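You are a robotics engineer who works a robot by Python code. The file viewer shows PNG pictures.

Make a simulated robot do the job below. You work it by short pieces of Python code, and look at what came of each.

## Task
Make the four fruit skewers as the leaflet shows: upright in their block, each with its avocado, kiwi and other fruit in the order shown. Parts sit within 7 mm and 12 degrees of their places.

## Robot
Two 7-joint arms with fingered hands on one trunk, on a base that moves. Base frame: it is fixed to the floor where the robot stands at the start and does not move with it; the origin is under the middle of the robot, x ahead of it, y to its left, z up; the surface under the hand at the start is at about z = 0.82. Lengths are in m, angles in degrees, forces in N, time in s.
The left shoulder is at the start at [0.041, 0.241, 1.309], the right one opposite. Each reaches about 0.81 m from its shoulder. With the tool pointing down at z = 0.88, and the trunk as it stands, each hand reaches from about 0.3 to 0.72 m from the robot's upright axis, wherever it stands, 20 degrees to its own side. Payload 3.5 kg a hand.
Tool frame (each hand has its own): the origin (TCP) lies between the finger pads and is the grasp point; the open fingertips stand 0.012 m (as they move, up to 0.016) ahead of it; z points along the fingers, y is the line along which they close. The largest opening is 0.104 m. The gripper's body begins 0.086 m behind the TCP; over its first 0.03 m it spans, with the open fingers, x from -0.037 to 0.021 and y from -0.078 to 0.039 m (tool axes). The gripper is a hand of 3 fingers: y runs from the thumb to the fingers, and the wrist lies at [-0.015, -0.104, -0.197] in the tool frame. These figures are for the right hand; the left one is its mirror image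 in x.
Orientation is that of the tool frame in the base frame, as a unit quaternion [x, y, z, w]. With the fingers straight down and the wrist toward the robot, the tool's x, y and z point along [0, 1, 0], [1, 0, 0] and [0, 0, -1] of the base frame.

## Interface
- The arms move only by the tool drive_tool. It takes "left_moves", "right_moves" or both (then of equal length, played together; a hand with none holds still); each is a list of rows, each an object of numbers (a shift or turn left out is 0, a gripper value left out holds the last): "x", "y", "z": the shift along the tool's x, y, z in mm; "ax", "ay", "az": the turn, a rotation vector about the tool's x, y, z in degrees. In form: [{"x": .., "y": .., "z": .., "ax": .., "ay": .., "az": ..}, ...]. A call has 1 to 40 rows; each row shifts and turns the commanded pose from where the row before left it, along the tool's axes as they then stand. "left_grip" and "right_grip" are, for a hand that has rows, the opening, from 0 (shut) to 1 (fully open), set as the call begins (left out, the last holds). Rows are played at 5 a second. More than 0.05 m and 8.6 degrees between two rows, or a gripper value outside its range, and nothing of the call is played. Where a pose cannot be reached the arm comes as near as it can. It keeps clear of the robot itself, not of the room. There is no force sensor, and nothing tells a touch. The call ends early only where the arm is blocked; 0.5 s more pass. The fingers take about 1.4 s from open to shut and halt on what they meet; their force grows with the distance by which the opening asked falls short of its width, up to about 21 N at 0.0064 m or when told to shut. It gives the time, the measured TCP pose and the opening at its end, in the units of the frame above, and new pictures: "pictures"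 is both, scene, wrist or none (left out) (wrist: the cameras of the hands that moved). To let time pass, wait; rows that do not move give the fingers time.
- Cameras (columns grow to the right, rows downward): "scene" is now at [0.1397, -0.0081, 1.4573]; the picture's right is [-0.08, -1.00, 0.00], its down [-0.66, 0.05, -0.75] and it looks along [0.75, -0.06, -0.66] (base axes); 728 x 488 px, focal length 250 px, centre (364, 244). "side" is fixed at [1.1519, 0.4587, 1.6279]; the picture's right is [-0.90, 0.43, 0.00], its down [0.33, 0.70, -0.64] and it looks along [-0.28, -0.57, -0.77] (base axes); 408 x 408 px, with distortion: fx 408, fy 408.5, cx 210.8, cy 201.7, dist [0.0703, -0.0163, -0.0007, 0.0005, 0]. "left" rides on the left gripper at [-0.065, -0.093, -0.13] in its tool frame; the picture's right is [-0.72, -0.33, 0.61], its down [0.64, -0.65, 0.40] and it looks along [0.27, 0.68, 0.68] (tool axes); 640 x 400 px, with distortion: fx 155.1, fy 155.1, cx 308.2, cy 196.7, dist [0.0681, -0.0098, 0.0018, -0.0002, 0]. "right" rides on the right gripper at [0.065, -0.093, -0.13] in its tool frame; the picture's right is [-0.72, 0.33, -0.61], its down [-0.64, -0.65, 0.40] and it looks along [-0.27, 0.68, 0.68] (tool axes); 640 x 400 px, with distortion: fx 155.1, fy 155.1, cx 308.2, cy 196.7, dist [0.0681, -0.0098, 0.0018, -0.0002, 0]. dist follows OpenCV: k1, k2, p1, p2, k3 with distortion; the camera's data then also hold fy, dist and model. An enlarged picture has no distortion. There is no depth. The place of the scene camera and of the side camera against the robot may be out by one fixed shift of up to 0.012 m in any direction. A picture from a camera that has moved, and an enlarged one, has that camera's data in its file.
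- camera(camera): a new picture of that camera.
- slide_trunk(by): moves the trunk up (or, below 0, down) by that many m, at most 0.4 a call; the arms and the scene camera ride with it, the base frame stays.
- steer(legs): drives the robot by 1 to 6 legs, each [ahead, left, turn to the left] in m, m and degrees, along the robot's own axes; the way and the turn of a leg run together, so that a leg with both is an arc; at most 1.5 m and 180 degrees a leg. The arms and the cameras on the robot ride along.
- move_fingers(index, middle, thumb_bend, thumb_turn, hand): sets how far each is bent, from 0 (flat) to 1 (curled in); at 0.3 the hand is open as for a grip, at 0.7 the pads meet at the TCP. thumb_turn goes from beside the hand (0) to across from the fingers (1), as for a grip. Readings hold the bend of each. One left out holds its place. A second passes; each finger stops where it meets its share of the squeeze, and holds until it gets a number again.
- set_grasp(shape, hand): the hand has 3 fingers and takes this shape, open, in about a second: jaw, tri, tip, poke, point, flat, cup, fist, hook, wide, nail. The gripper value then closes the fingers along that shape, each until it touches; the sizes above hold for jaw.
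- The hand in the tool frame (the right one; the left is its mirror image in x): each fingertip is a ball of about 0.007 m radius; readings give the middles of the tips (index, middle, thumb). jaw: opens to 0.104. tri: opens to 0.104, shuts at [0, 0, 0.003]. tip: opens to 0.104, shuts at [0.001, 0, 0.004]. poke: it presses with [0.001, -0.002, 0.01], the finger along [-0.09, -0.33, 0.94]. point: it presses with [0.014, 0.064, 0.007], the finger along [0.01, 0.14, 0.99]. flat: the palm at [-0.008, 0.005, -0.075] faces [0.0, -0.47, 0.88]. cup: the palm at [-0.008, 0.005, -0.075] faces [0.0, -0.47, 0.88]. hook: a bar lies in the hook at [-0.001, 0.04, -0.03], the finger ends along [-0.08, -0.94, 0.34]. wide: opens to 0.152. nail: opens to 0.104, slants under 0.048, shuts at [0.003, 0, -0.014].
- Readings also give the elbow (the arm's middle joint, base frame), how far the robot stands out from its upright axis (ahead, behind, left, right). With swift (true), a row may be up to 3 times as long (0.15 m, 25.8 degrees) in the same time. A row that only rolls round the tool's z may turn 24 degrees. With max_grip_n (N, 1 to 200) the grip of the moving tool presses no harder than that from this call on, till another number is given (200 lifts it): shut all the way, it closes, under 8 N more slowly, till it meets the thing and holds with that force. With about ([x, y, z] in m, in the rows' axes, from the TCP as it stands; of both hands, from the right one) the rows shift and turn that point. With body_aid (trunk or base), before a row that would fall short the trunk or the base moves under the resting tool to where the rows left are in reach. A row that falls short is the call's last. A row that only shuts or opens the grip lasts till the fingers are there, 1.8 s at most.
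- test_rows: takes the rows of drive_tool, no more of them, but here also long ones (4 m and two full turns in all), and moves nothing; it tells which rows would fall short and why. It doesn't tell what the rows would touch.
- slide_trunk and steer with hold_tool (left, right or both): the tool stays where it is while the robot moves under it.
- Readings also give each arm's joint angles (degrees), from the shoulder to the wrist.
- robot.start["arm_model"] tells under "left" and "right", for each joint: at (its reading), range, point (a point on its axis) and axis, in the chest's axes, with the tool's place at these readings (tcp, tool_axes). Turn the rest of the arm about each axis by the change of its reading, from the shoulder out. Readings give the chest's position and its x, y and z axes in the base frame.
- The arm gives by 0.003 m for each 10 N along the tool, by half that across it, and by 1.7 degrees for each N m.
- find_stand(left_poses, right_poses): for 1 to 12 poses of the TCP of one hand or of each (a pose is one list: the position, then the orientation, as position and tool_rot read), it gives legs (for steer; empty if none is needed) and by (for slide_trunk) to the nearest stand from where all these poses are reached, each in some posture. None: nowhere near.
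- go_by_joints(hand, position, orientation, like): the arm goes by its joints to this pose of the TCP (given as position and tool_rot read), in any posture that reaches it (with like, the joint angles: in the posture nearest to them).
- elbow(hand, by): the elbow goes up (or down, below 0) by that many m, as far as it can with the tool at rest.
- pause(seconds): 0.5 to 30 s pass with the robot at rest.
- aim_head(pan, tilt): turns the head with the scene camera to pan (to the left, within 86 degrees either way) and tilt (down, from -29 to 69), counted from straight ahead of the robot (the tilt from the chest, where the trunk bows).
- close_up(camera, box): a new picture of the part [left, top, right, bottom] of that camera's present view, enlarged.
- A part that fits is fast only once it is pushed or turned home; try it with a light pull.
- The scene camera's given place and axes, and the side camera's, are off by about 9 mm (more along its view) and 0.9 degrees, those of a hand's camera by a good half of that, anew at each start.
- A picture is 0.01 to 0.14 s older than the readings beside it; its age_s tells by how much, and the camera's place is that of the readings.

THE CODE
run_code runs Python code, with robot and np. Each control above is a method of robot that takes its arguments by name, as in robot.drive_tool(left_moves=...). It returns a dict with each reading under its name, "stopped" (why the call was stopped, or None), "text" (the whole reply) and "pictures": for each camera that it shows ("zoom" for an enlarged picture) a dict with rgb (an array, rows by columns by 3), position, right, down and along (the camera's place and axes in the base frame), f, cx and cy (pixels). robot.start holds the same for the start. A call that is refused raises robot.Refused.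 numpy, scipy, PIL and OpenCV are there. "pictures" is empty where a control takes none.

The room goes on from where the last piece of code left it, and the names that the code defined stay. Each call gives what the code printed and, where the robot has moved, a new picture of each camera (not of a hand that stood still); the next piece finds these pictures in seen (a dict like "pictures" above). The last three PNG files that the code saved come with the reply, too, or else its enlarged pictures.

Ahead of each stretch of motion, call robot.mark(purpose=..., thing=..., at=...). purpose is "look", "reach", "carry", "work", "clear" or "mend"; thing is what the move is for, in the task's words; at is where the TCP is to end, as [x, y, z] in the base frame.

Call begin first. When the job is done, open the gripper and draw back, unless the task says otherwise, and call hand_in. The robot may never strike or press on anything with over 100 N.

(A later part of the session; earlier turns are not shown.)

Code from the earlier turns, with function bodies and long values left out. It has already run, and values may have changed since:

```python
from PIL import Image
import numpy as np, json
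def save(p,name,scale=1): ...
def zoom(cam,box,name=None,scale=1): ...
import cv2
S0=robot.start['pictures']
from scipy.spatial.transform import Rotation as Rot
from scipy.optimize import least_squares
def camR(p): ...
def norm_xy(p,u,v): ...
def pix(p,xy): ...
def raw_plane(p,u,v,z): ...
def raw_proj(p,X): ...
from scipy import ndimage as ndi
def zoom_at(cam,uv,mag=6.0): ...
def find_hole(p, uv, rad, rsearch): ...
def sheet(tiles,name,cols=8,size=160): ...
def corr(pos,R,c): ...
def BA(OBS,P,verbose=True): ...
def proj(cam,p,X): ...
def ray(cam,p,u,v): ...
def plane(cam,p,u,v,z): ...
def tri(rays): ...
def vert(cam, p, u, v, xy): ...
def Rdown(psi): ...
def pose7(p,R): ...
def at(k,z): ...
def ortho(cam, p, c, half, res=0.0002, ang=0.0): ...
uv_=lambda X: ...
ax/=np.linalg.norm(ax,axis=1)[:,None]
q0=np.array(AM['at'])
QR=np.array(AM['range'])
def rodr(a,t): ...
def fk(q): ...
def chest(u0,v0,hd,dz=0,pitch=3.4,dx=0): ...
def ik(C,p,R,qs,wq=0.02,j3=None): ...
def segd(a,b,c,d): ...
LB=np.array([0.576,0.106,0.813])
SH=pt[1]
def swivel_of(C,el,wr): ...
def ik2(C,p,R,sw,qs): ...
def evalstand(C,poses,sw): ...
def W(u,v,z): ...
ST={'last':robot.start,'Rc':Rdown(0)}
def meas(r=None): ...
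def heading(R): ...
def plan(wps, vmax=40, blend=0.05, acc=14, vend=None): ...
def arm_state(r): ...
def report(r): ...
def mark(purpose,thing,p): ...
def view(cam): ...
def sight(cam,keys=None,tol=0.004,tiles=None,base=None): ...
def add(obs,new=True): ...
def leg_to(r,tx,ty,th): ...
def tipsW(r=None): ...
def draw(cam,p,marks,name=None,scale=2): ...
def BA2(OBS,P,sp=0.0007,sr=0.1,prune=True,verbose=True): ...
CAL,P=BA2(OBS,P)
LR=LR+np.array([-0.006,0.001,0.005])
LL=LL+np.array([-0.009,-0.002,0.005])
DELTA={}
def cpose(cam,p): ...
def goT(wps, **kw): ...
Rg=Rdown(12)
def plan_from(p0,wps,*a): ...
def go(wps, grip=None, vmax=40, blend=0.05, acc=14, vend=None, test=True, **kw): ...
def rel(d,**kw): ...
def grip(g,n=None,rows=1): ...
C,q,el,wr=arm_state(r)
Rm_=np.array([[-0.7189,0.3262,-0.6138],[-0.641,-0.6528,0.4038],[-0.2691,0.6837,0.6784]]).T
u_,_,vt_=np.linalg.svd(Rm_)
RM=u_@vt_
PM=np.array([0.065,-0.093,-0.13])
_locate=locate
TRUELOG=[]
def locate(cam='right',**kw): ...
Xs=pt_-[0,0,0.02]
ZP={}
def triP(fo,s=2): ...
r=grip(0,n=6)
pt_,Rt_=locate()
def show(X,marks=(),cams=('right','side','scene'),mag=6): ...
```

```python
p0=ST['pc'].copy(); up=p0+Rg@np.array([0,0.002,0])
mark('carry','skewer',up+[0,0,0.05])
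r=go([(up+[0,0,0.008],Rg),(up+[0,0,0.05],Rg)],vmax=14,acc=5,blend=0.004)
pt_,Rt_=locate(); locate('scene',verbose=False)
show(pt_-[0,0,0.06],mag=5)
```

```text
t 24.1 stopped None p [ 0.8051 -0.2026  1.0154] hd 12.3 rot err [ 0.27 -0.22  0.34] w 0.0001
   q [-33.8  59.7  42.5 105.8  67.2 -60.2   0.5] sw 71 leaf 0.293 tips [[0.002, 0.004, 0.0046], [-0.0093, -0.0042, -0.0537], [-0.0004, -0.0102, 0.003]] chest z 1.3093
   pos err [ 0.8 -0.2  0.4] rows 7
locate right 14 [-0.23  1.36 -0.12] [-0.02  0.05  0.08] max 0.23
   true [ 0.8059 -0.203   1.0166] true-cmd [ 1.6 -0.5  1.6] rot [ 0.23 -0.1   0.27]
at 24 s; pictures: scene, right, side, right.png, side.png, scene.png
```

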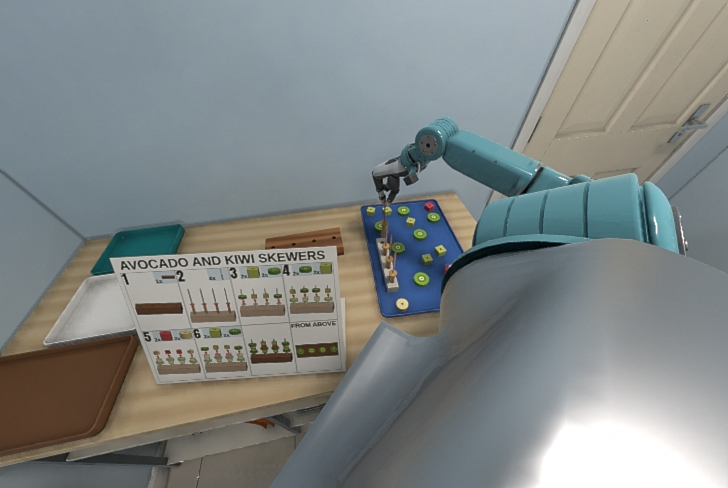

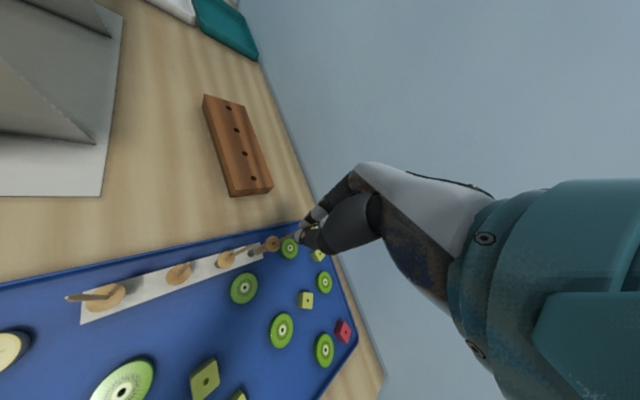

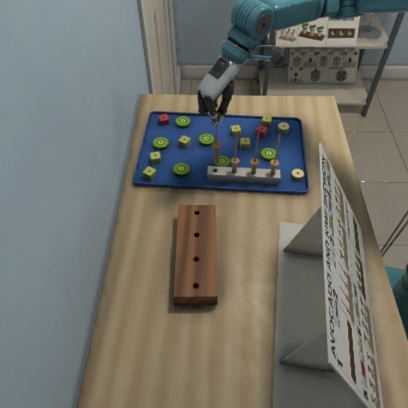

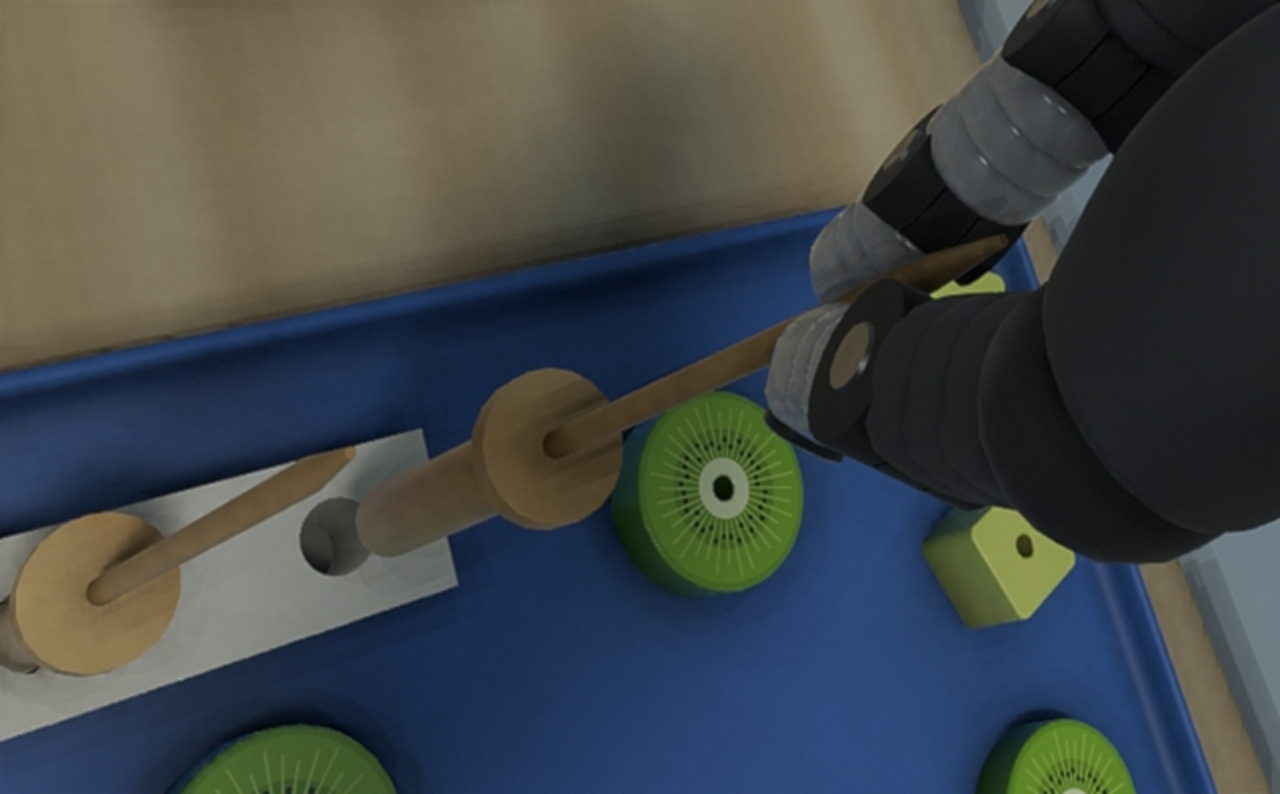

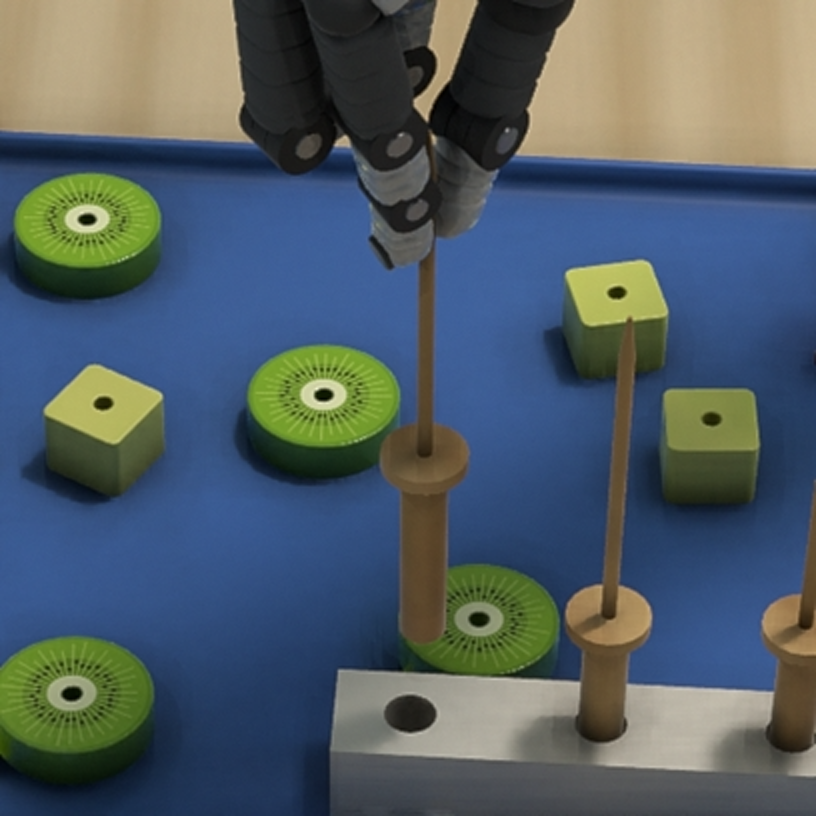

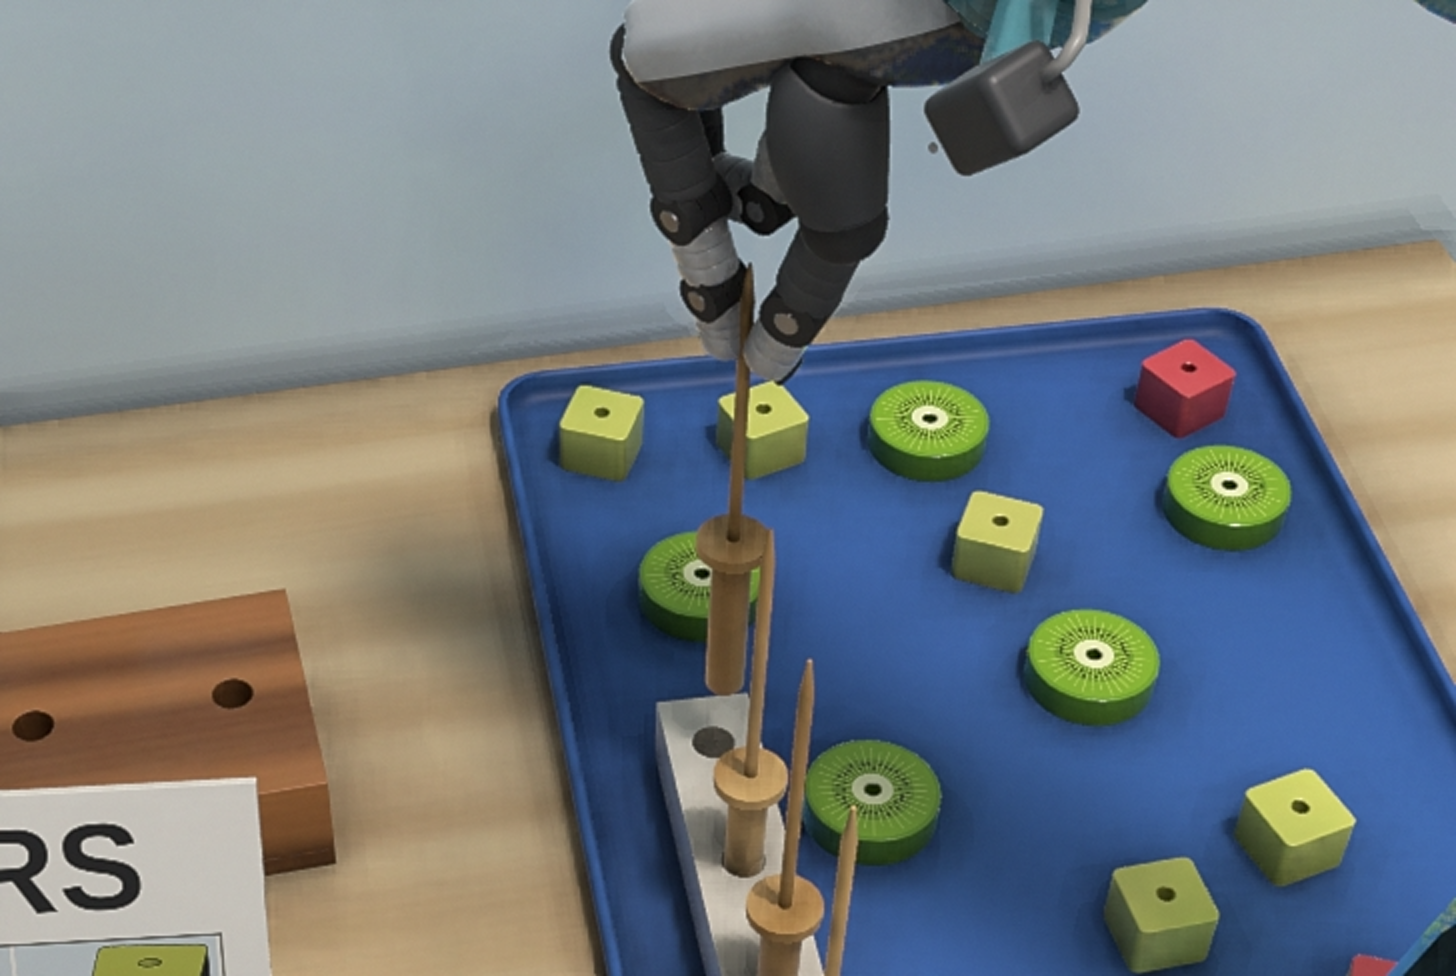

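```python
def projN(cam,p,X):
    pos,R=cpose(cam,p); C=(np.asarray(X)-pos)@R
    return pix(p,(C[...,0]/C[...,2],C[...,1]/C[...,2])).T
def edge_search(img,uv,nrm,k):
    ts=np.arange(-k,k+0.01,0.25); pts=uv[:,None,:]+ts[None,:,None]*nrm[:,None,:]-0.5
    prof=np.stack([ndi.map_coordinates(img[...,c],[pts[...,1],pts[...,0]],order=1,mode='nearest') for c in range(3)],-1)
    g=np.linalg.norm(prof[:,4:]-prof[:,:-4],axis=2); tt=ts[2:-2]
    gw=g*np.exp(-0.5*(tt/(0.9*k))**2); i=gw.argmax(1); ok=(i>0)&(i<len(tt)-1); off=np.zeros(len(uv)); st=g[np.arange(len(uv)),i]
    for n in range(len(uv)):
        a,b=max(i[n]-4,0),min(i[n]+5,len(tt)); w=np.clip(g[n,a:b]-0.6*st[n],0,None); off[n]=(w*tt[a:b]).sum()/(w.sum()+1e-9)
    H_,W_=img.shape[:2]; ok&=(uv[:,0]>k)&(uv[:,0]<W_-k)&(uv[:,1]>k)&(uv[:,1]<H_-k)&(st>3.5)
    return off,ok,st
SK=dict(rh=0.006,rc=0.0115,rs=0.002,Lh=0.060,tc=0.004,Ls=0.098)
def sk_samples(C,d,sh,cp,hide=0.0,smax=0.06):
    # C: centre of the collar's top ; returns points and tangents on the outline seen from cp
    w=cp-C; w-=d*(w@d); D=np.linalg.norm(w); w/=D; s=np.cross(d,w); X=[];T=[]
    el=max((cp-C)@d,0.01)/D
    for sg in(1,-1):
        for t in np.linspace(0.03,1,14):
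            a=-(sh['tc']+sh['Lh'])+0.003+hide; b=-sh['tc']-0.0105*min(el,2.2)-0.001; rr=sh['rh']
            if b>a: X.append(C+d*(a+(b-a)*t)+rr*(sg*s*np.sqrt(1-(rr/D)**2)+w*rr/D)); T.append(d)
        for t in np.linspace(0.02,smax,14): X.append(C+d*t+sg*s*sh['rs']); T.append(d)
        for a in np.radians(np.linspace(88,155,9)): X.append(C+sh['rc']*(w*np.cos(a)+sg*s*np.sin(a))); T.append(-w*np.sin(a)+sg*s*np.cos(a))
        for a in np.radians(np.linspace(42,85,6)): X.append(C-d*sh['tc']+sh['rc']*(w*np.cos(a)+sg*s*np.sin(a))); T.append(-w*np.sin(a)+sg*s*np.cos(a))
        if hide==0:
            for a in np.radians(np.linspace(5,60,5)): X.append(C-d*(sh['tc']+sh['Lh'])+sh['rh']*(w*np.cos(a)+sg*s*np.sin(a))); T.append(-w*np.sin(a)+sg*s*np.cos(a))
    return np.array(X),np.array(T)
def fit_outline(x0,sampler,pics,ks=(7,5,4,3,3),prior=None):
    imgs={c:ndi.gaussian_filter(p['rgb'].astype(float),(0.7,0.7,0)) for c,p in pics.items()}; x=np.array(x0,float)
    for k in ks:
        M={}
        for c,p in pics.items():
            X,T=sampler(x,cpose(c,p)[0],c); uv=projN(c,p,X); t=projN(c,p,X+T*1e-4)-uv; t/=np.linalg.norm(t,axis=1)[:,None]; n=np.c_[-t[:,1],t[:,0]]
            off,ok,st=edge_search(imgs[c],uv,n,k*(1.8 if c=='right' else 1)); M[c]=(uv+n*off[:,None],n,ok)
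        def res(x):
            r=[]
            for c,p in pics.items():
                X,T=sampler(x,cpose(c,p)[0],c); e,n,ok=M[c]; r.append((((projN(c,p,X)-e)*n).sum(1))[ok]/(0.5 if c=='right' else 0.35))
            if prior is not None: r.append(prior(x))
            return np.concatenate(r)
        s=least_squares(res,x,loss='cauchy',x_scale=0.001); x=s.x
    out=[]
    for c,p in pics.items():
        X,T=sampler(x,cpose(c,p)[0],c); uv=projN(c,p,X); e,n,ok=M[c]; rr=((uv-e)*n).sum(1); good=ok&(np.abs(rr)<1)
        im=cv2.resize(p['rgb'].astype(np.uint8),None,fx=2,fy=2,interpolation=cv2.INTER_CUBIC)
        for q,g_ in zip(uv,good): cv2.circle(im,(int(q[0]*2),int(q[1]*2)),1,(0,255,255) if g_ else (255,0,0),-1)
        out.append((c,im,uv*2,good.sum(),len(good)))
    return x,out
def montage(out,name='fit.png',pad=70,Hh=620):
    ims=[]
    for c,im,uv,*_ in out:
        a=np.maximum(uv.min(0)-pad,0).astype(int); b=(uv.max(0)+pad).astype(int); t=im[a[1]:b[1],a[0]:b[0]]
        if t.size==0: continue
        if c=='right': t=np.ascontiguousarray(np.rot90(t))
        ims.append(cv2.resize(t,(max(1,int(t.shape[1]*Hh/t.shape[0])),Hh),interpolation=cv2.INTER_CUBIC))
    Image.fromarray(np.hstack(ims)).save(name)
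def dvec(x): d=np.array([x[3]*10,x[4]*10,1.]); return d/np.linalg.norm(d)
def pics_at(X,cams):
    return {c:zoom_at(c,proj(c,view(c),X),6) for c in cams}
Cc,e=triP({'right':(560,440),'side':(425,451),'scene':(734,537)}); Tp,e2=triP({'right':(1003,240),'scene':(751,263)}); print(Cc,e,Tp,e2)
d=(Tp-Cc)/(Tp-Cc)[2]
pics=pics_at(Cc,('right','side','scene'))
names=['rh','rc','rs','Lh','tc']
x,out=fit_outline(np.r_[Cc,d[0]/10,d[1]/10,[SK[n] for n in names]],lambda x,cp,c:sk_samples(x[:3],dvec(x),dict(zip(names,x[5:])),cp),pics,ks=(8,7,5,4,3,3))
print(x[:3],dvec(x),dict(zip(names,(x[5:]*1000).round(2))),[(o[0],o[3],o[4]) for o in out]); montage(out)
```

```text
[ 0.8014 -0.2019  0.9414] [0.47, 0.17, 0.37] [ 0.8016 -0.202   1.0391] [0.1, 0.1]
Traceback (most recent call last):
  File "code27", line 65, in <module>
    x,out=fit_outline(np.r_[Cc,d[0]/10,d[1]/10,[SK[n] for n in names]],lambda x,cp,c:sk_samples(x[:3],dvec(x),dict(zip(names,x[5:])),cp),pics,ks=(8,7,5,4,3,3))
          ~~~~~~~~~~~^^^^^^^^^^^^^^^^^^^^^^^^^^^^^^^^^^^^^^^^^^^^^^^^^^^^^^^^^^^^^^^^^^^^^^^^^^^^^^^^^^^^^^^^^^^^^^^^^^^^^^^^^^^^^^^^^^^^^^^^^^^^^^^^^^^^^^^^^^
  File "code27", line 42, in fit_outline
    s=least_squares(res,x,loss='cauchy',x_scale=0.001); x=s.x
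  File "code27", line 39, in res
    X,T=sampler(x,cpose(c,p)[0],c); e,n,ok=M[c]; r.append((((projN(c,p,X)-e)*n).sum(1))[ok]/(0.5 if c=='right' else 0.35))
                                                             ~~~~~~~~~~~~^~
ValueError: operands could not be broadcast together with shapes (68,2) (96,2)
at 24 s; pictures: 550_zoom.png, 552_zoom.png, 554_zoom.png
```

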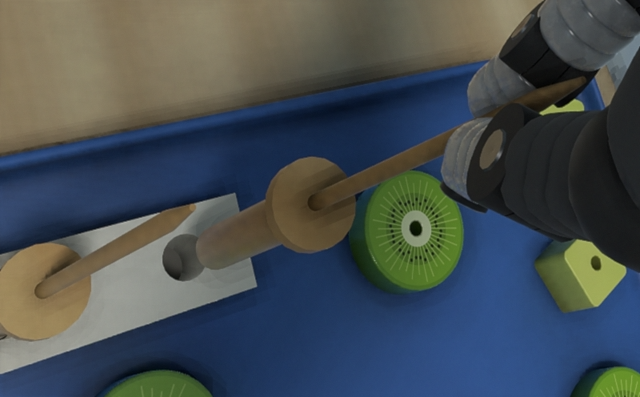

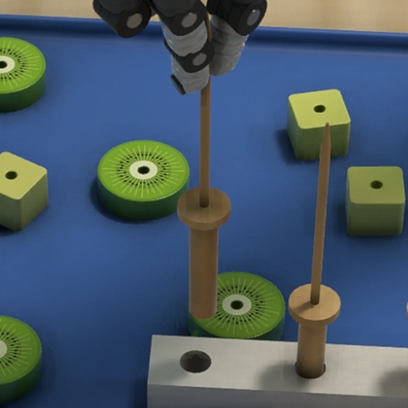

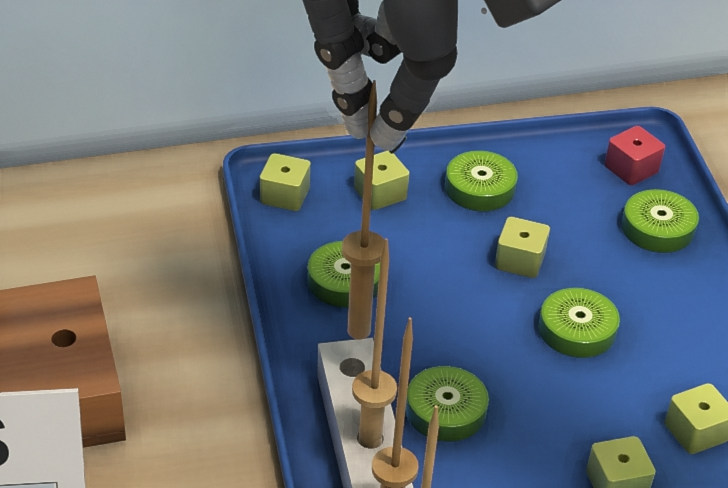

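```python
def sk_samples(C,d,sh,cp,hide=0.0,smax=0.06):
    w=cp-C; w=w-d*(w@d); D=np.linalg.norm(w); w/=D; s=np.cross(d,w); X=[];T=[]
    el=max((cp-C)@d,0.01)/D
    for sg in(1,-1):
        a=-(sh['tc']+sh['Lh'])+0.003+hide; b=max(-sh['tc']-0.0105*min(el,2.2)-0.001,a+0.001); rr=sh['rh']
        for t in np.linspace(0.03,1,14):
            X.append(C+d*(a+(b-a)*t)+rr*(sg*s*np.sqrt(1-(rr/D)**2)+w*rr/D)); T.append(d)
        for t in np.linspace(0.022,smax,14): X.append(C+d*t+sg*s*sh['rs']); T.append(d)
        for a in np.radians(np.linspace(88,155,9)): X.append(C+sh['rc']*(w*np.cos(a)+sg*s*np.sin(a))); T.append(-w*np.sin(a)+sg*s*np.cos(a))
        for a in np.radians(np.linspace(42,85,6)): X.append(C-d*sh['tc']+sh['rc']*(w*np.cos(a)+sg*s*np.sin(a))); T.append(-w*np.sin(a)+sg*s*np.cos(a))
        if hide==0:
            for a in np.radians(np.linspace(5,60,5)): X.append(C-d*(sh['tc']+sh['Lh'])+sh['rh']*(w*np.cos(a)+sg*s*np.sin(a))); T.append(-w*np.sin(a)+sg*s*np.cos(a))
    return np.array(X),np.array(T)
sh0=np.array([SK[n] for n in names])
x,out=fit_outline(np.r_[Cc,d[0]/10,d[1]/10,sh0],lambda x,cp,c:sk_samples(x[:3],dvec(x),dict(zip(names,x[5:])),cp),pics,ks=(8,7,5,4,3,3),prior=lambda x:(x[5:]-sh0)/np.array([.001,.001,.001,.004,.001]))
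print(x[:3],dvec(x),dict(zip(names,(x[5:]*1000).round(2))),[(o[0],o[3],o[4]) for o in out]); montage(out)
```

```text
[ 0.8013 -0.202   0.9405] [ 0.0077 -0.0009  1.    ] {'rh': np.float64(6.01), 'rc': np.float64(10.98), 'rs': np.float64(1.94), 'Lh': np.float64(56.43), 'tc': np.float64(3.51)} [('right', np.int64(95), 96), ('side', np.int64(94), 96), ('scene', np.int64(81), 96)]
at 24 s; pictures: fit.png
```

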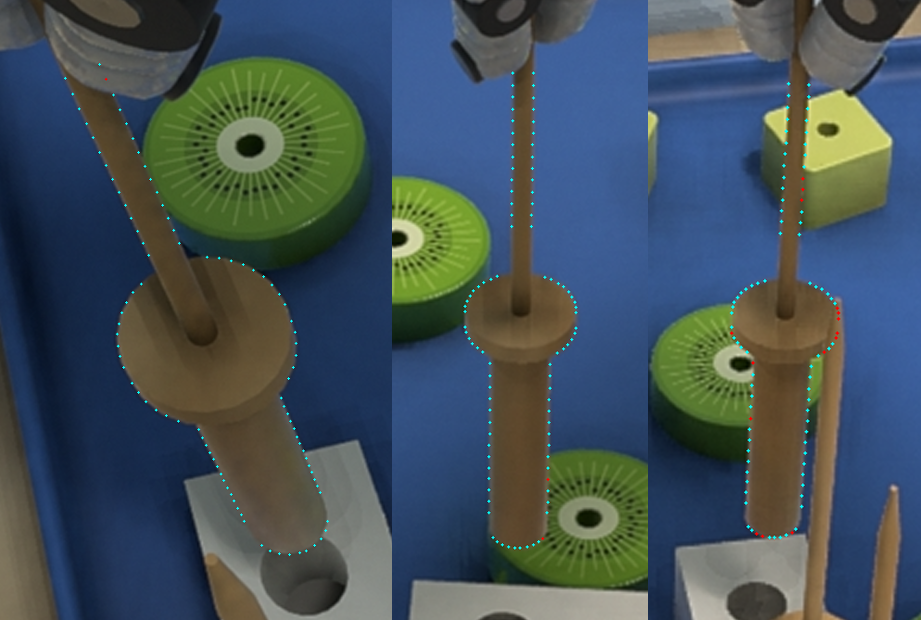

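```python
SK.update(rh=0.006,rc=0.011,rs=0.00195,Lh=0.0564,tc=0.0035)
def simulate(pp,rr,q=None,r=None):
    C,q_,_,_=arm_state(r or ST['last']); q=q_.copy() if q is None else np.array(q,float); out=[]
    for i in range(1,len(pp)):
        for t in (0.25,0.5,0.75,1):
            p=pp[i-1]+(pp[i]-pp[i-1])*t; R=rr[i-1]@Rot.from_rotvec(Rot.from_matrix(rr[i-1].T@rr[i]).as_rotvec()*t).as_matrix()
            pc=C[1].T@(p-C[0]); Rc=C[1].T@R
            for it in range(2):
                a,b,pts=fk(q); Rr=np.eye(3); J=np.zeros((6,7))
                for j in range(7):
                    w=Rr@ax[j]; J[:3,j]=np.cross(w,a-pts[j]); J[3:,j]=w; Rr=Rr@rodr(ax[j],np.radians(q[j]-q0[j]))
                e=np.r_[pc-a,Rot.from_matrix(Rc@b.T).as_rotvec()]
                q=q+np.degrees(J.T@np.linalg.solve(J@J.T+1e-6*np.eye(6),e))
        a,b,pts=fk(q); el,wr=C[0]+C[1]@pts[3],C[0]+C[1]@pts[5]
        out.append((q.copy(),swivel_of(C,el,wr),min(segd(el,wr,LR,LL),segd(el,wr,LR,LB),segd(el,C[0]+C[1]@SH,LR,LL))))
    return out
def preview(wps,**kw):
    rows,Rn,pp,rr=plan_from(ST['pc'],wps,40,0.05,14,None); o=simulate(pp,rr,**kw)
    Q=np.array([x[0] for x in o]); print('end q',o[-1][0].round(0),'sw %.0f'%o[-1][1],'min leaf %.3f'%min(x[2] for x in o),'limit margin %.0f'%np.minimum(Q-QR[:,0],QR[:,1]-Q).min()); return o
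_,_,pp,rr=plan_from(np.array([0.6772,-0.2154,1.0312]),[(np.array([0.8102,-0.2042,1.0065]),Rg)],40,0.05,14,None)
print(simulate(pp,rr,q=[-49.2,37.1,64.8,125.4,71.1,-69.3,-8.7])[-1])
for psi in (12,0,-15,-25):
    o=preview([(at('H4',1.01),Rdown(psi),0.001),(at('H4',0.95),Rdown(psi))])
```

```text
(array([-32.1014,  60.2292,  39.7937, 103.8887,  66.6171, -58.8928,   0.4071]), np.float64(71.24103658728346), np.float64(0.290119321264451))
end q [ 47.  33. -34.  68.  32. -62.  22.] sw 48 min leaf 0.088 limit margin 34
end q [ 48.  31. -34.  69.  23. -67.  37.] sw 47 min leaf 0.076 limit margin 34
end q [ 49.  27. -35.  67.  14. -74.  53.] sw 45 min leaf 0.064 limit margin 32
end q [ 51.  24. -36.  64.   9. -79.  62.] sw 44 min leaf 0.059 limit margin 27
at 24 s; pictures: none, as the robot has not moved
```

```python
def OFF(n=1): return np.mean([t[2]-t[0] for t in TRUELOG[-n:]],0)
def align(d):
    w=np.cross(d,[0,0,1.]); return Rot.from_rotvec(w).as_matrix()
def sk_store(x):
    p,R=ST['true']; ST['skC']=R.T@(x[:3]-p); ST['skd']=R.T@dvec(x)
def sk_measure(cams=('right','side'),hide=0.0,ks=(8,6,4,3,3),init=None):
    p,R=ST['true']; C=p+R@ST['skC']; d=R@ST['skd']
    if init is not None: C,d=init
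    d=d/d[2]
    pics=pics_at(C-[0,0,0.008],cams)
    x,out=fit_outline(np.r_[C,d[0]/10,d[1]/10],lambda x,cp,c:sk_samples(x[:3],dvec(x),SK,cp,hide=hide),pics,ks=ks)
    montage(out); foot=x[:3]-dvec(x)*(SK['Lh']+SK['tc'])
    print('collar',x[:3],'tilt deg',np.degrees(dvec(x)[:2]).round(2),'foot',foot,[(o[0],int(o[3]),o[4]) for o in out],'in tool',(R.T@(x[:3]-p)*1000).round(1))
    sk_store(x); return x,foot
def sk_target(H,h,psi=None,tiltfix=True):
    # commanded pose that puts the foot h above the hole
    p,R=ST['true']; Rd=align(R@ST['skd']) if tiltfix else np.eye(3)
    if psi is not None: Rd=Rot.from_euler('z',psi-heading(ST['Rc']),degrees=True).as_matrix()@Rd
    foot=ST['skC']-ST['skd']*(SK['Lh']+SK['tc'])
    return P[H]+[0,0,h]-Rd@R@foot-OFF(),Rd@ST['Rc']
sk_store(x)
tp,tR=sk_target('H4',0.006)
mark('carry','skewer',tp)
r=go([(tp+[0,0,0.016],tR,0.014),(tp,tR)],vmax=36,acc=9,vend=6)
locate(keep=True); x,foot=sk_measure(); print('foot-hole mm',(foot-P['H4'])*1000)
```

```text
t 27.5 stopped None p [0.9935 0.0862 1.0012] hd 12.2 rot err [-0.08  0.1   0.18] w 0.0001
   q [ 50.9  34.2 -32.5  72.1  33.7 -68.2  21.9] sw 47 leaf 0.111 tips [[0.002, 0.004, 0.0046], [-0.0095, -0.0026, -0.0543], [0.0015, -0.0097, 0.0022]] chest z 1.3117
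   pos err [0.8 0.6 0.9] rows 15
locate right 2 [-0.41 -0.25  0.49] [-0.02  0.01  0.  ] max 0.18
   true [0.995  0.085  1.0017] true-cmd [ 2.3 -0.6  1.4] rot [0.03 0.17 0.09]
collar [0.9896 0.0888 0.9261] tilt deg [ 0.71 -1.49] foot [0.9889 0.0903 0.8662] [('right', 91, 96), ('side', 91, 96)] in tool [ 4.9 -4.8 75.6]
foot-hole mm [-1.3968  4.3983  6.4323]
at 28 s; pictures: scene, right, side, fit.png
```

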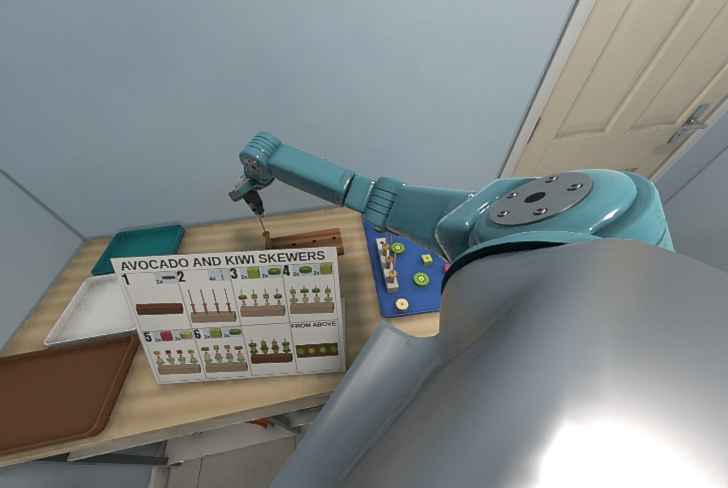

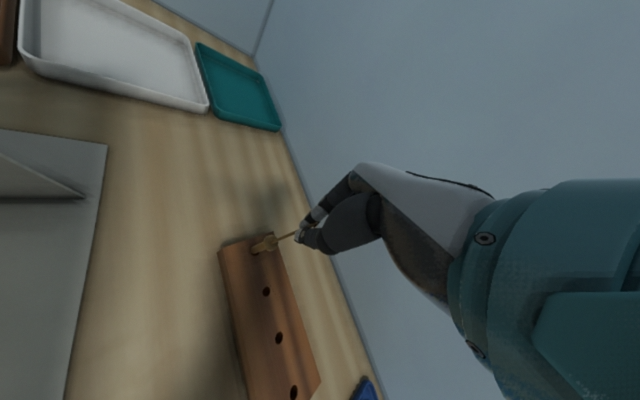

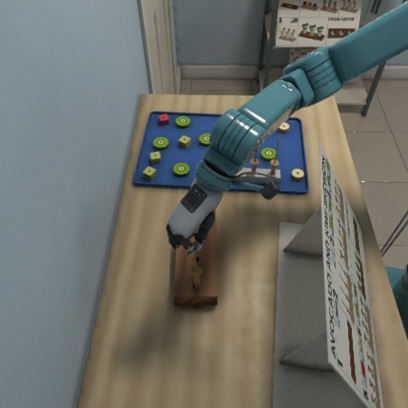

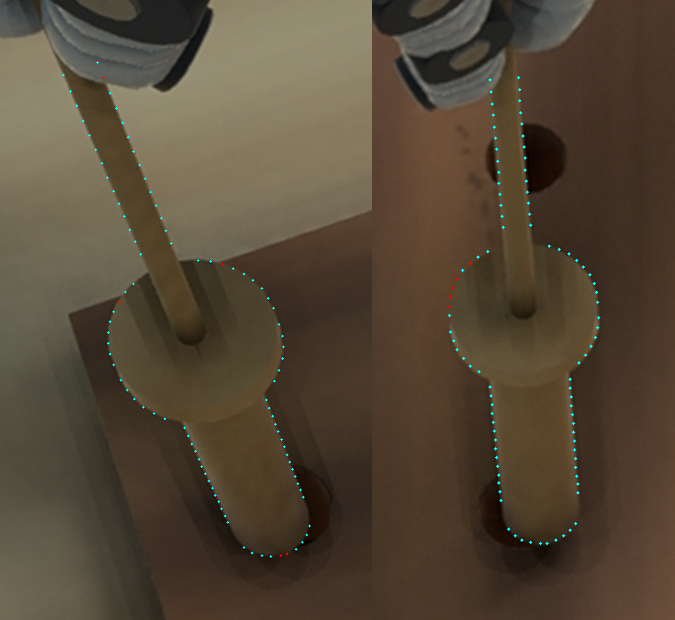

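```python
def hole_view(H,cams=('right','side'),name='hole.png',rr=0.0066,half=0.02):
    ims=[]
    for c in cams:
        p=zoom_at(c,proj(c,view(c),P[H]),6); pos,R=cpose(c,p); uv=proj(c,p,P[H]); s=250/(half*p['f']/((P[H]-pos)@R[:,2]))
        M=np.array([[s,0,249.5-s*(uv[0]-0.5)],[0,s,249.5-s*(uv[1]-0.5)]])
        t=cv2.warpAffine((255*(p['rgb']/255.)**0.65).astype(np.uint8),M,(500,500),flags=cv2.INTER_CUBIC)
        for a in np.linspace(0,2*np.pi,30):
            q=(proj(c,p,P[H]+rr*np.array([np.cos(a),np.sin(a),0]))-uv)*s+249.5; cv2.circle(t,(int(round(q[0])),int(round(q[1]))),1,(0,255,255),-1)
        ims.append(t)
    Image.fromarray(np.hstack(ims)).save(name)
tp,tR=sk_target('H4',0.002)
mark('carry','skewer',tp)
r=go([(tp,tR)],vmax=5,acc=3)
locate(); x,foot=sk_measure(); print('foot-hole mm',(foot-P['H4'])*1000); hole_view('H4')
```

```text
t 28.6 stopped None p [0.9949 0.0843 0.9964] hd 12.4 rot err [0.18 0.04 0.34] w 0.0001
   q [ 50.3  34.2 -33.1  72.8  32.1 -67.8  22.6] sw 48 leaf 0.108 tips [[0.0022, 0.0035, 0.004], [-0.0095, -0.0026, -0.0543], [0.0014, -0.007, 0.0025]] chest z 1.3117
   pos err [ 2.5 -0.4  0.4] rows 3
locate right 3 [-1.2   0.77 -0.15] [-0.    0.03  0.06] max 0.55
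   true [0.9954 0.0835 0.9982] true-cmd [ 3.  -1.2  2.2] rot [ 0.23 -0.1   0.14]
collar [0.9907 0.0843 0.9188] tilt deg [ 0.14 -1.69] foot [0.9905 0.0861 0.8589] [('right', 7, 96), ('side', 19, 96)] in tool [ 3.9 -5.8 79.2]
foot-hole mm [ 0.2432  0.1176 -0.884 ]
at 32 s; pictures: scene, right, side, fit.png, hole.png
```

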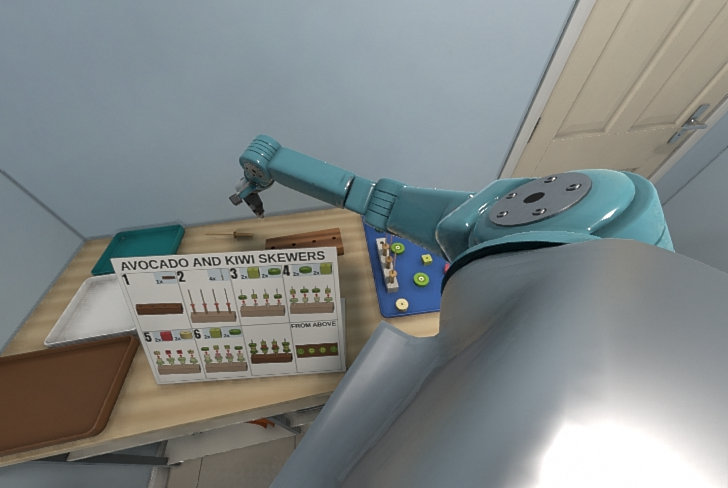

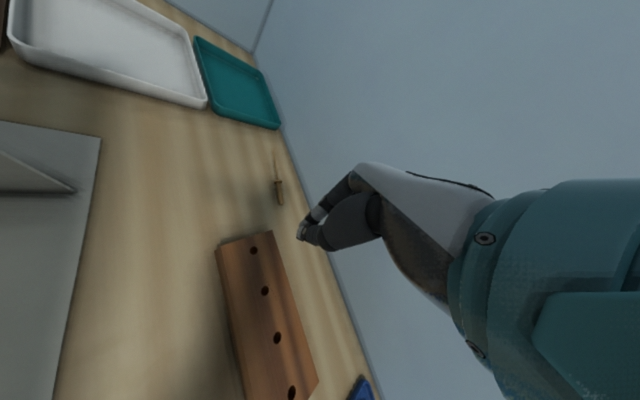

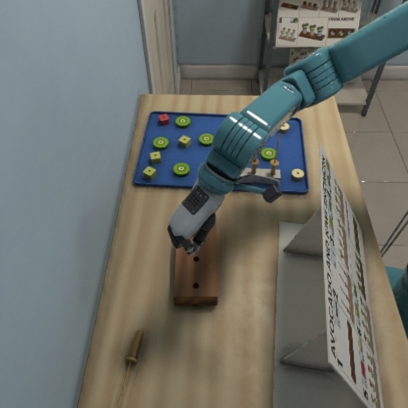

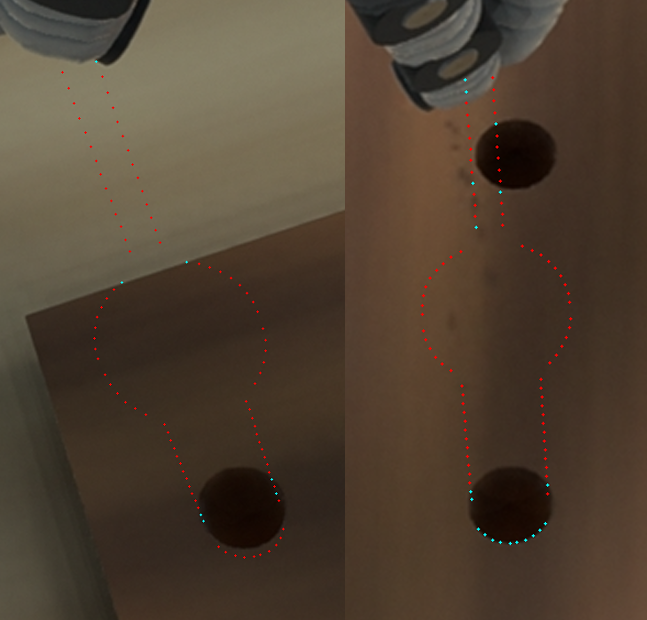

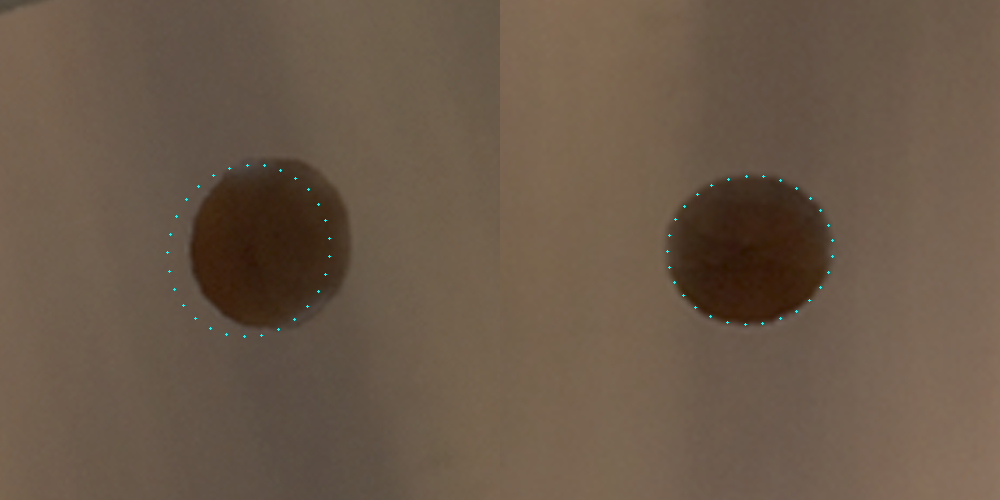

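```python
locate(keep=True)
for o in sight('side',keys=['H3','H4']): 
    pos,R=cpose('side',S0['side']); c=R.T@(P[o['key']]-pos); print(o['key'],((o['xy']-c[:2]/c[2])*c[2]*1000).round(2))
ZP['side']=zoom('side',[85,322,171,408],'side.png',2)
ZP['right']=zoom('right',[225,140,331,215],'right.png',2)
ZP['scene']=zoom('scene',[185,205,285,270],'scene.png',2)
print(robot.camera(camera='side')['text'][:300])
```

```text
locate right 3 [-1.02  0.66 -0.33] [-0.    0.03  0.03] max 0.39
   true [0.9943 0.0842 0.9978] true-cmd [ 1.9 -0.5  1.8] rot [ 0.23 -0.07  0.17]
H3 [0.01 0.05]
H4 [-0.04  0.  ]
taken
at 36 s; pictures: side.png, right.png, scene.png
```

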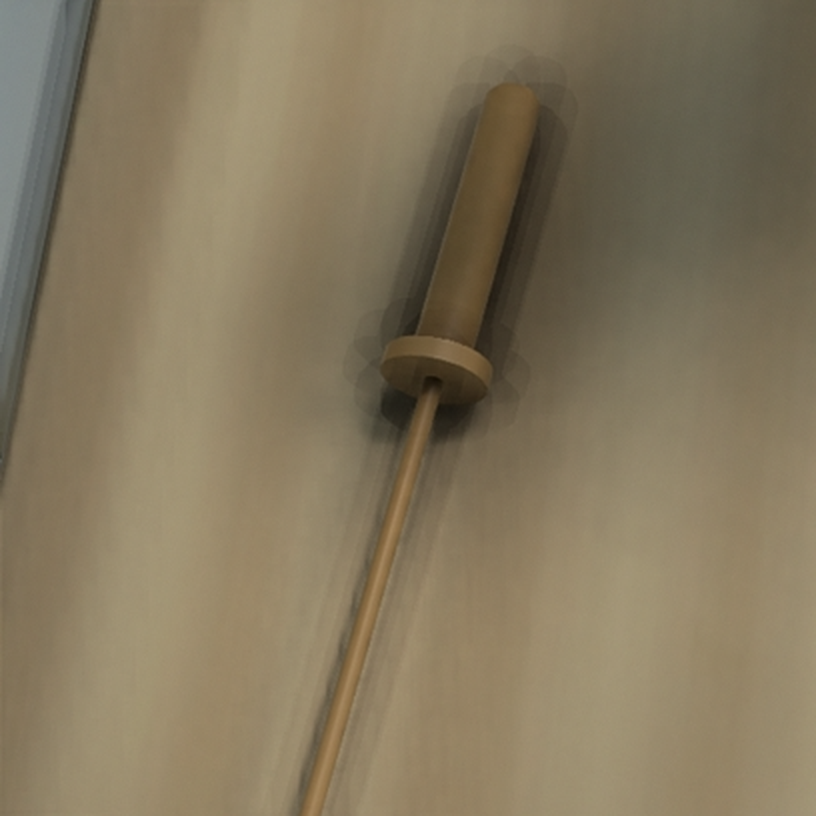

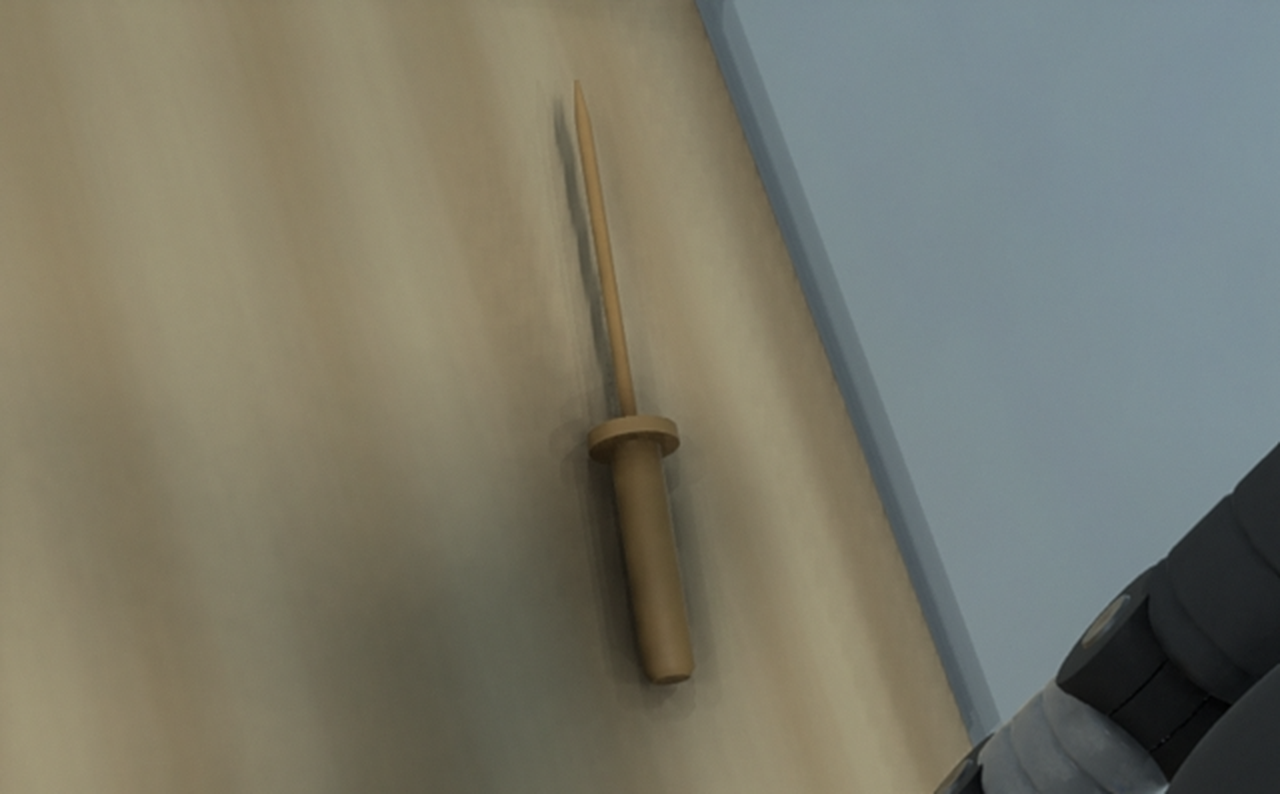

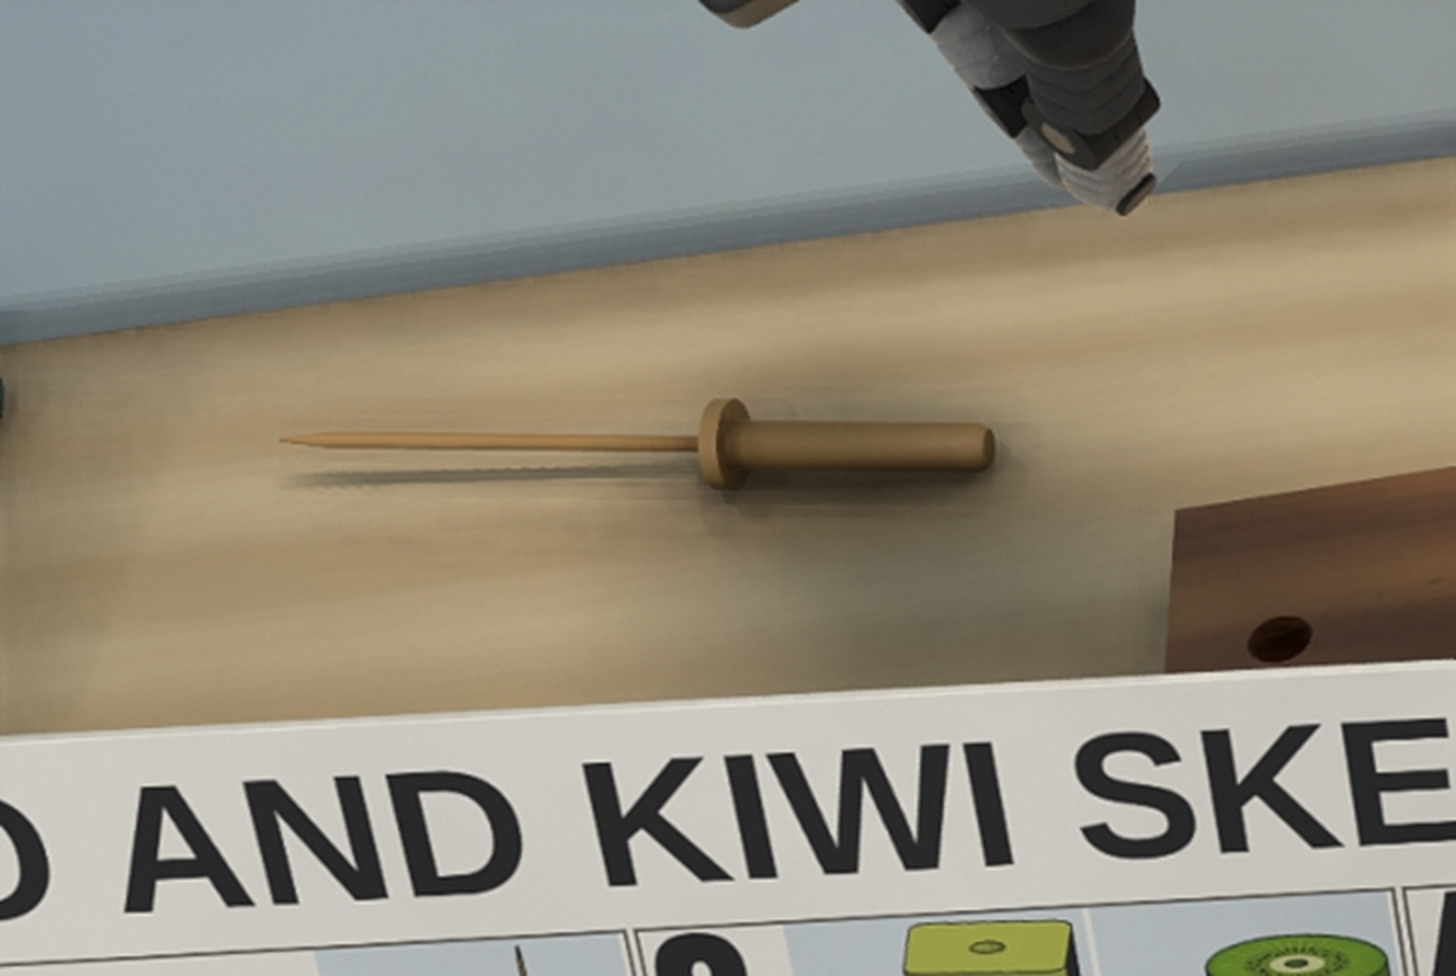

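```python
Ft,e=triP({'side':(514,96),'right':(668,673),'scene':(988,446)}); print('foot',Ft,uv_(Ft),e)
Cl,e=triP({'side':(436,370),'right':(634,438),'scene':(724,443)}); print('collar',Cl,uv_(Cl),e)
Tp,e=triP({'right':(577,81),'scene':(280,440)}); print('tip',Tp,uv_(Tp),e)
a=zoom('side',[85,322,171,408],'side.png',2)
print(np.abs(a['rgb'].astype(float)-ZP['side']['rgb']).mean())
```

```text
foot [1.1254 0.1118 0.827 ] [0.9301 0.6434 0.827 ] [0.41, 0.6, 0.21]
collar [1.1584 0.1608 0.8328] [0.9352 0.7022 0.8328] [0.31, 0.45, 0.63]
tip [1.2184 0.2438 0.8372] [0.9474 0.8039 0.8372] [0.39, 0.39]
0.8413450756119442
at 38 s; pictures: side.png
```

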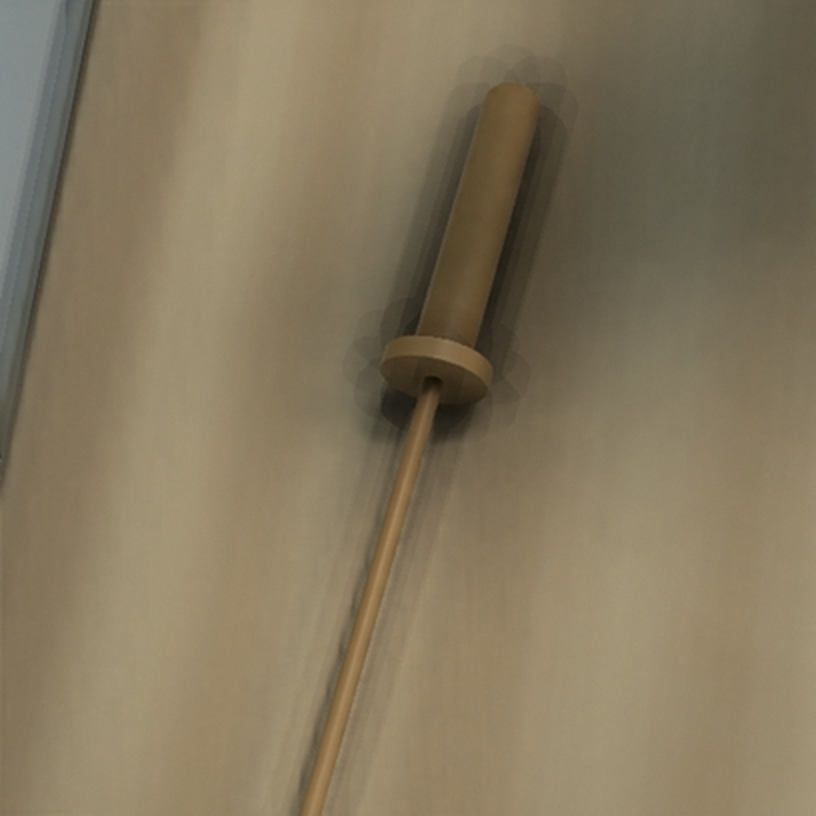

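```python
Rg=Rdown(12); pre=at('T3',1.015)
mark('reach','skewer',pre)
r=robot.set_grasp(shape='tri',hand='right'); report(r); print(r['right_bend'])
preview([(W(0.80,0.30,1.03),Rg,0.08),(pre,Rg)])
r=go([(W(0.80,0.30,1.03),Rg,0.08),(pre-OFF(3),Rg)],grip=0.14); print(r['right_bend'])
pt_,Rt_=locate(keep=True); locate('scene',verbose=False)
tw=np.array(r['right_fingertips'])@Rt_.T+pt_
show(pt_,[(t,0.007) for t in tw])
```

```text
t 39.4 stopped None p [0.9949 0.0844 0.9964] hd 12.4 rot err [0.18 0.04 0.34] w 0.0947
   q [ 50.3  34.2 -33.1  72.8  32.1 -67.8  22.6] sw 48 leaf 0.108 tips [[0.0074, 0.0553, 0.0037], [-0.0098, 0.0496, 0.0045], [0.0009, -0.055, 0.0033]] chest z 1.3117
[0.32, 0.37, 0.33, 0.98]
end q [-42.  53.  48. 118.  62. -62.   6.] sw 71 min leaf 0.111 limit margin 24
t 42.5 stopped None p [ 0.7598 -0.1763  1.0146] hd 12.2 rot err [ 0.03 -0.32  0.18] w 0.0137
   q [ 23.7 114.2 -63.6 118.6  42.8 -11.9  62.6] sw 134 leaf 0.269 tips [[0.0077, 0.0141, 0.004], [-0.0092, 0.0143, 0.0041], [-0.0001, -0.0147, 0.0026]] chest z 1.3138
   pos err [1.7 0.1 1.4] rows 12
[0.64, 0.65, 0.65, 1.0]
locate right 13 [-0.32  0.05  1.08] [-0.05  0.04  0.07] max 0.34
   true [ 0.76   -0.1762  1.0155] true-cmd [1.9 0.2 2.3] rot [ 0.09 -0.37  0.2 ]
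at 43 s; pictures: scene, right, side, right.png, side.png, scene.png
```

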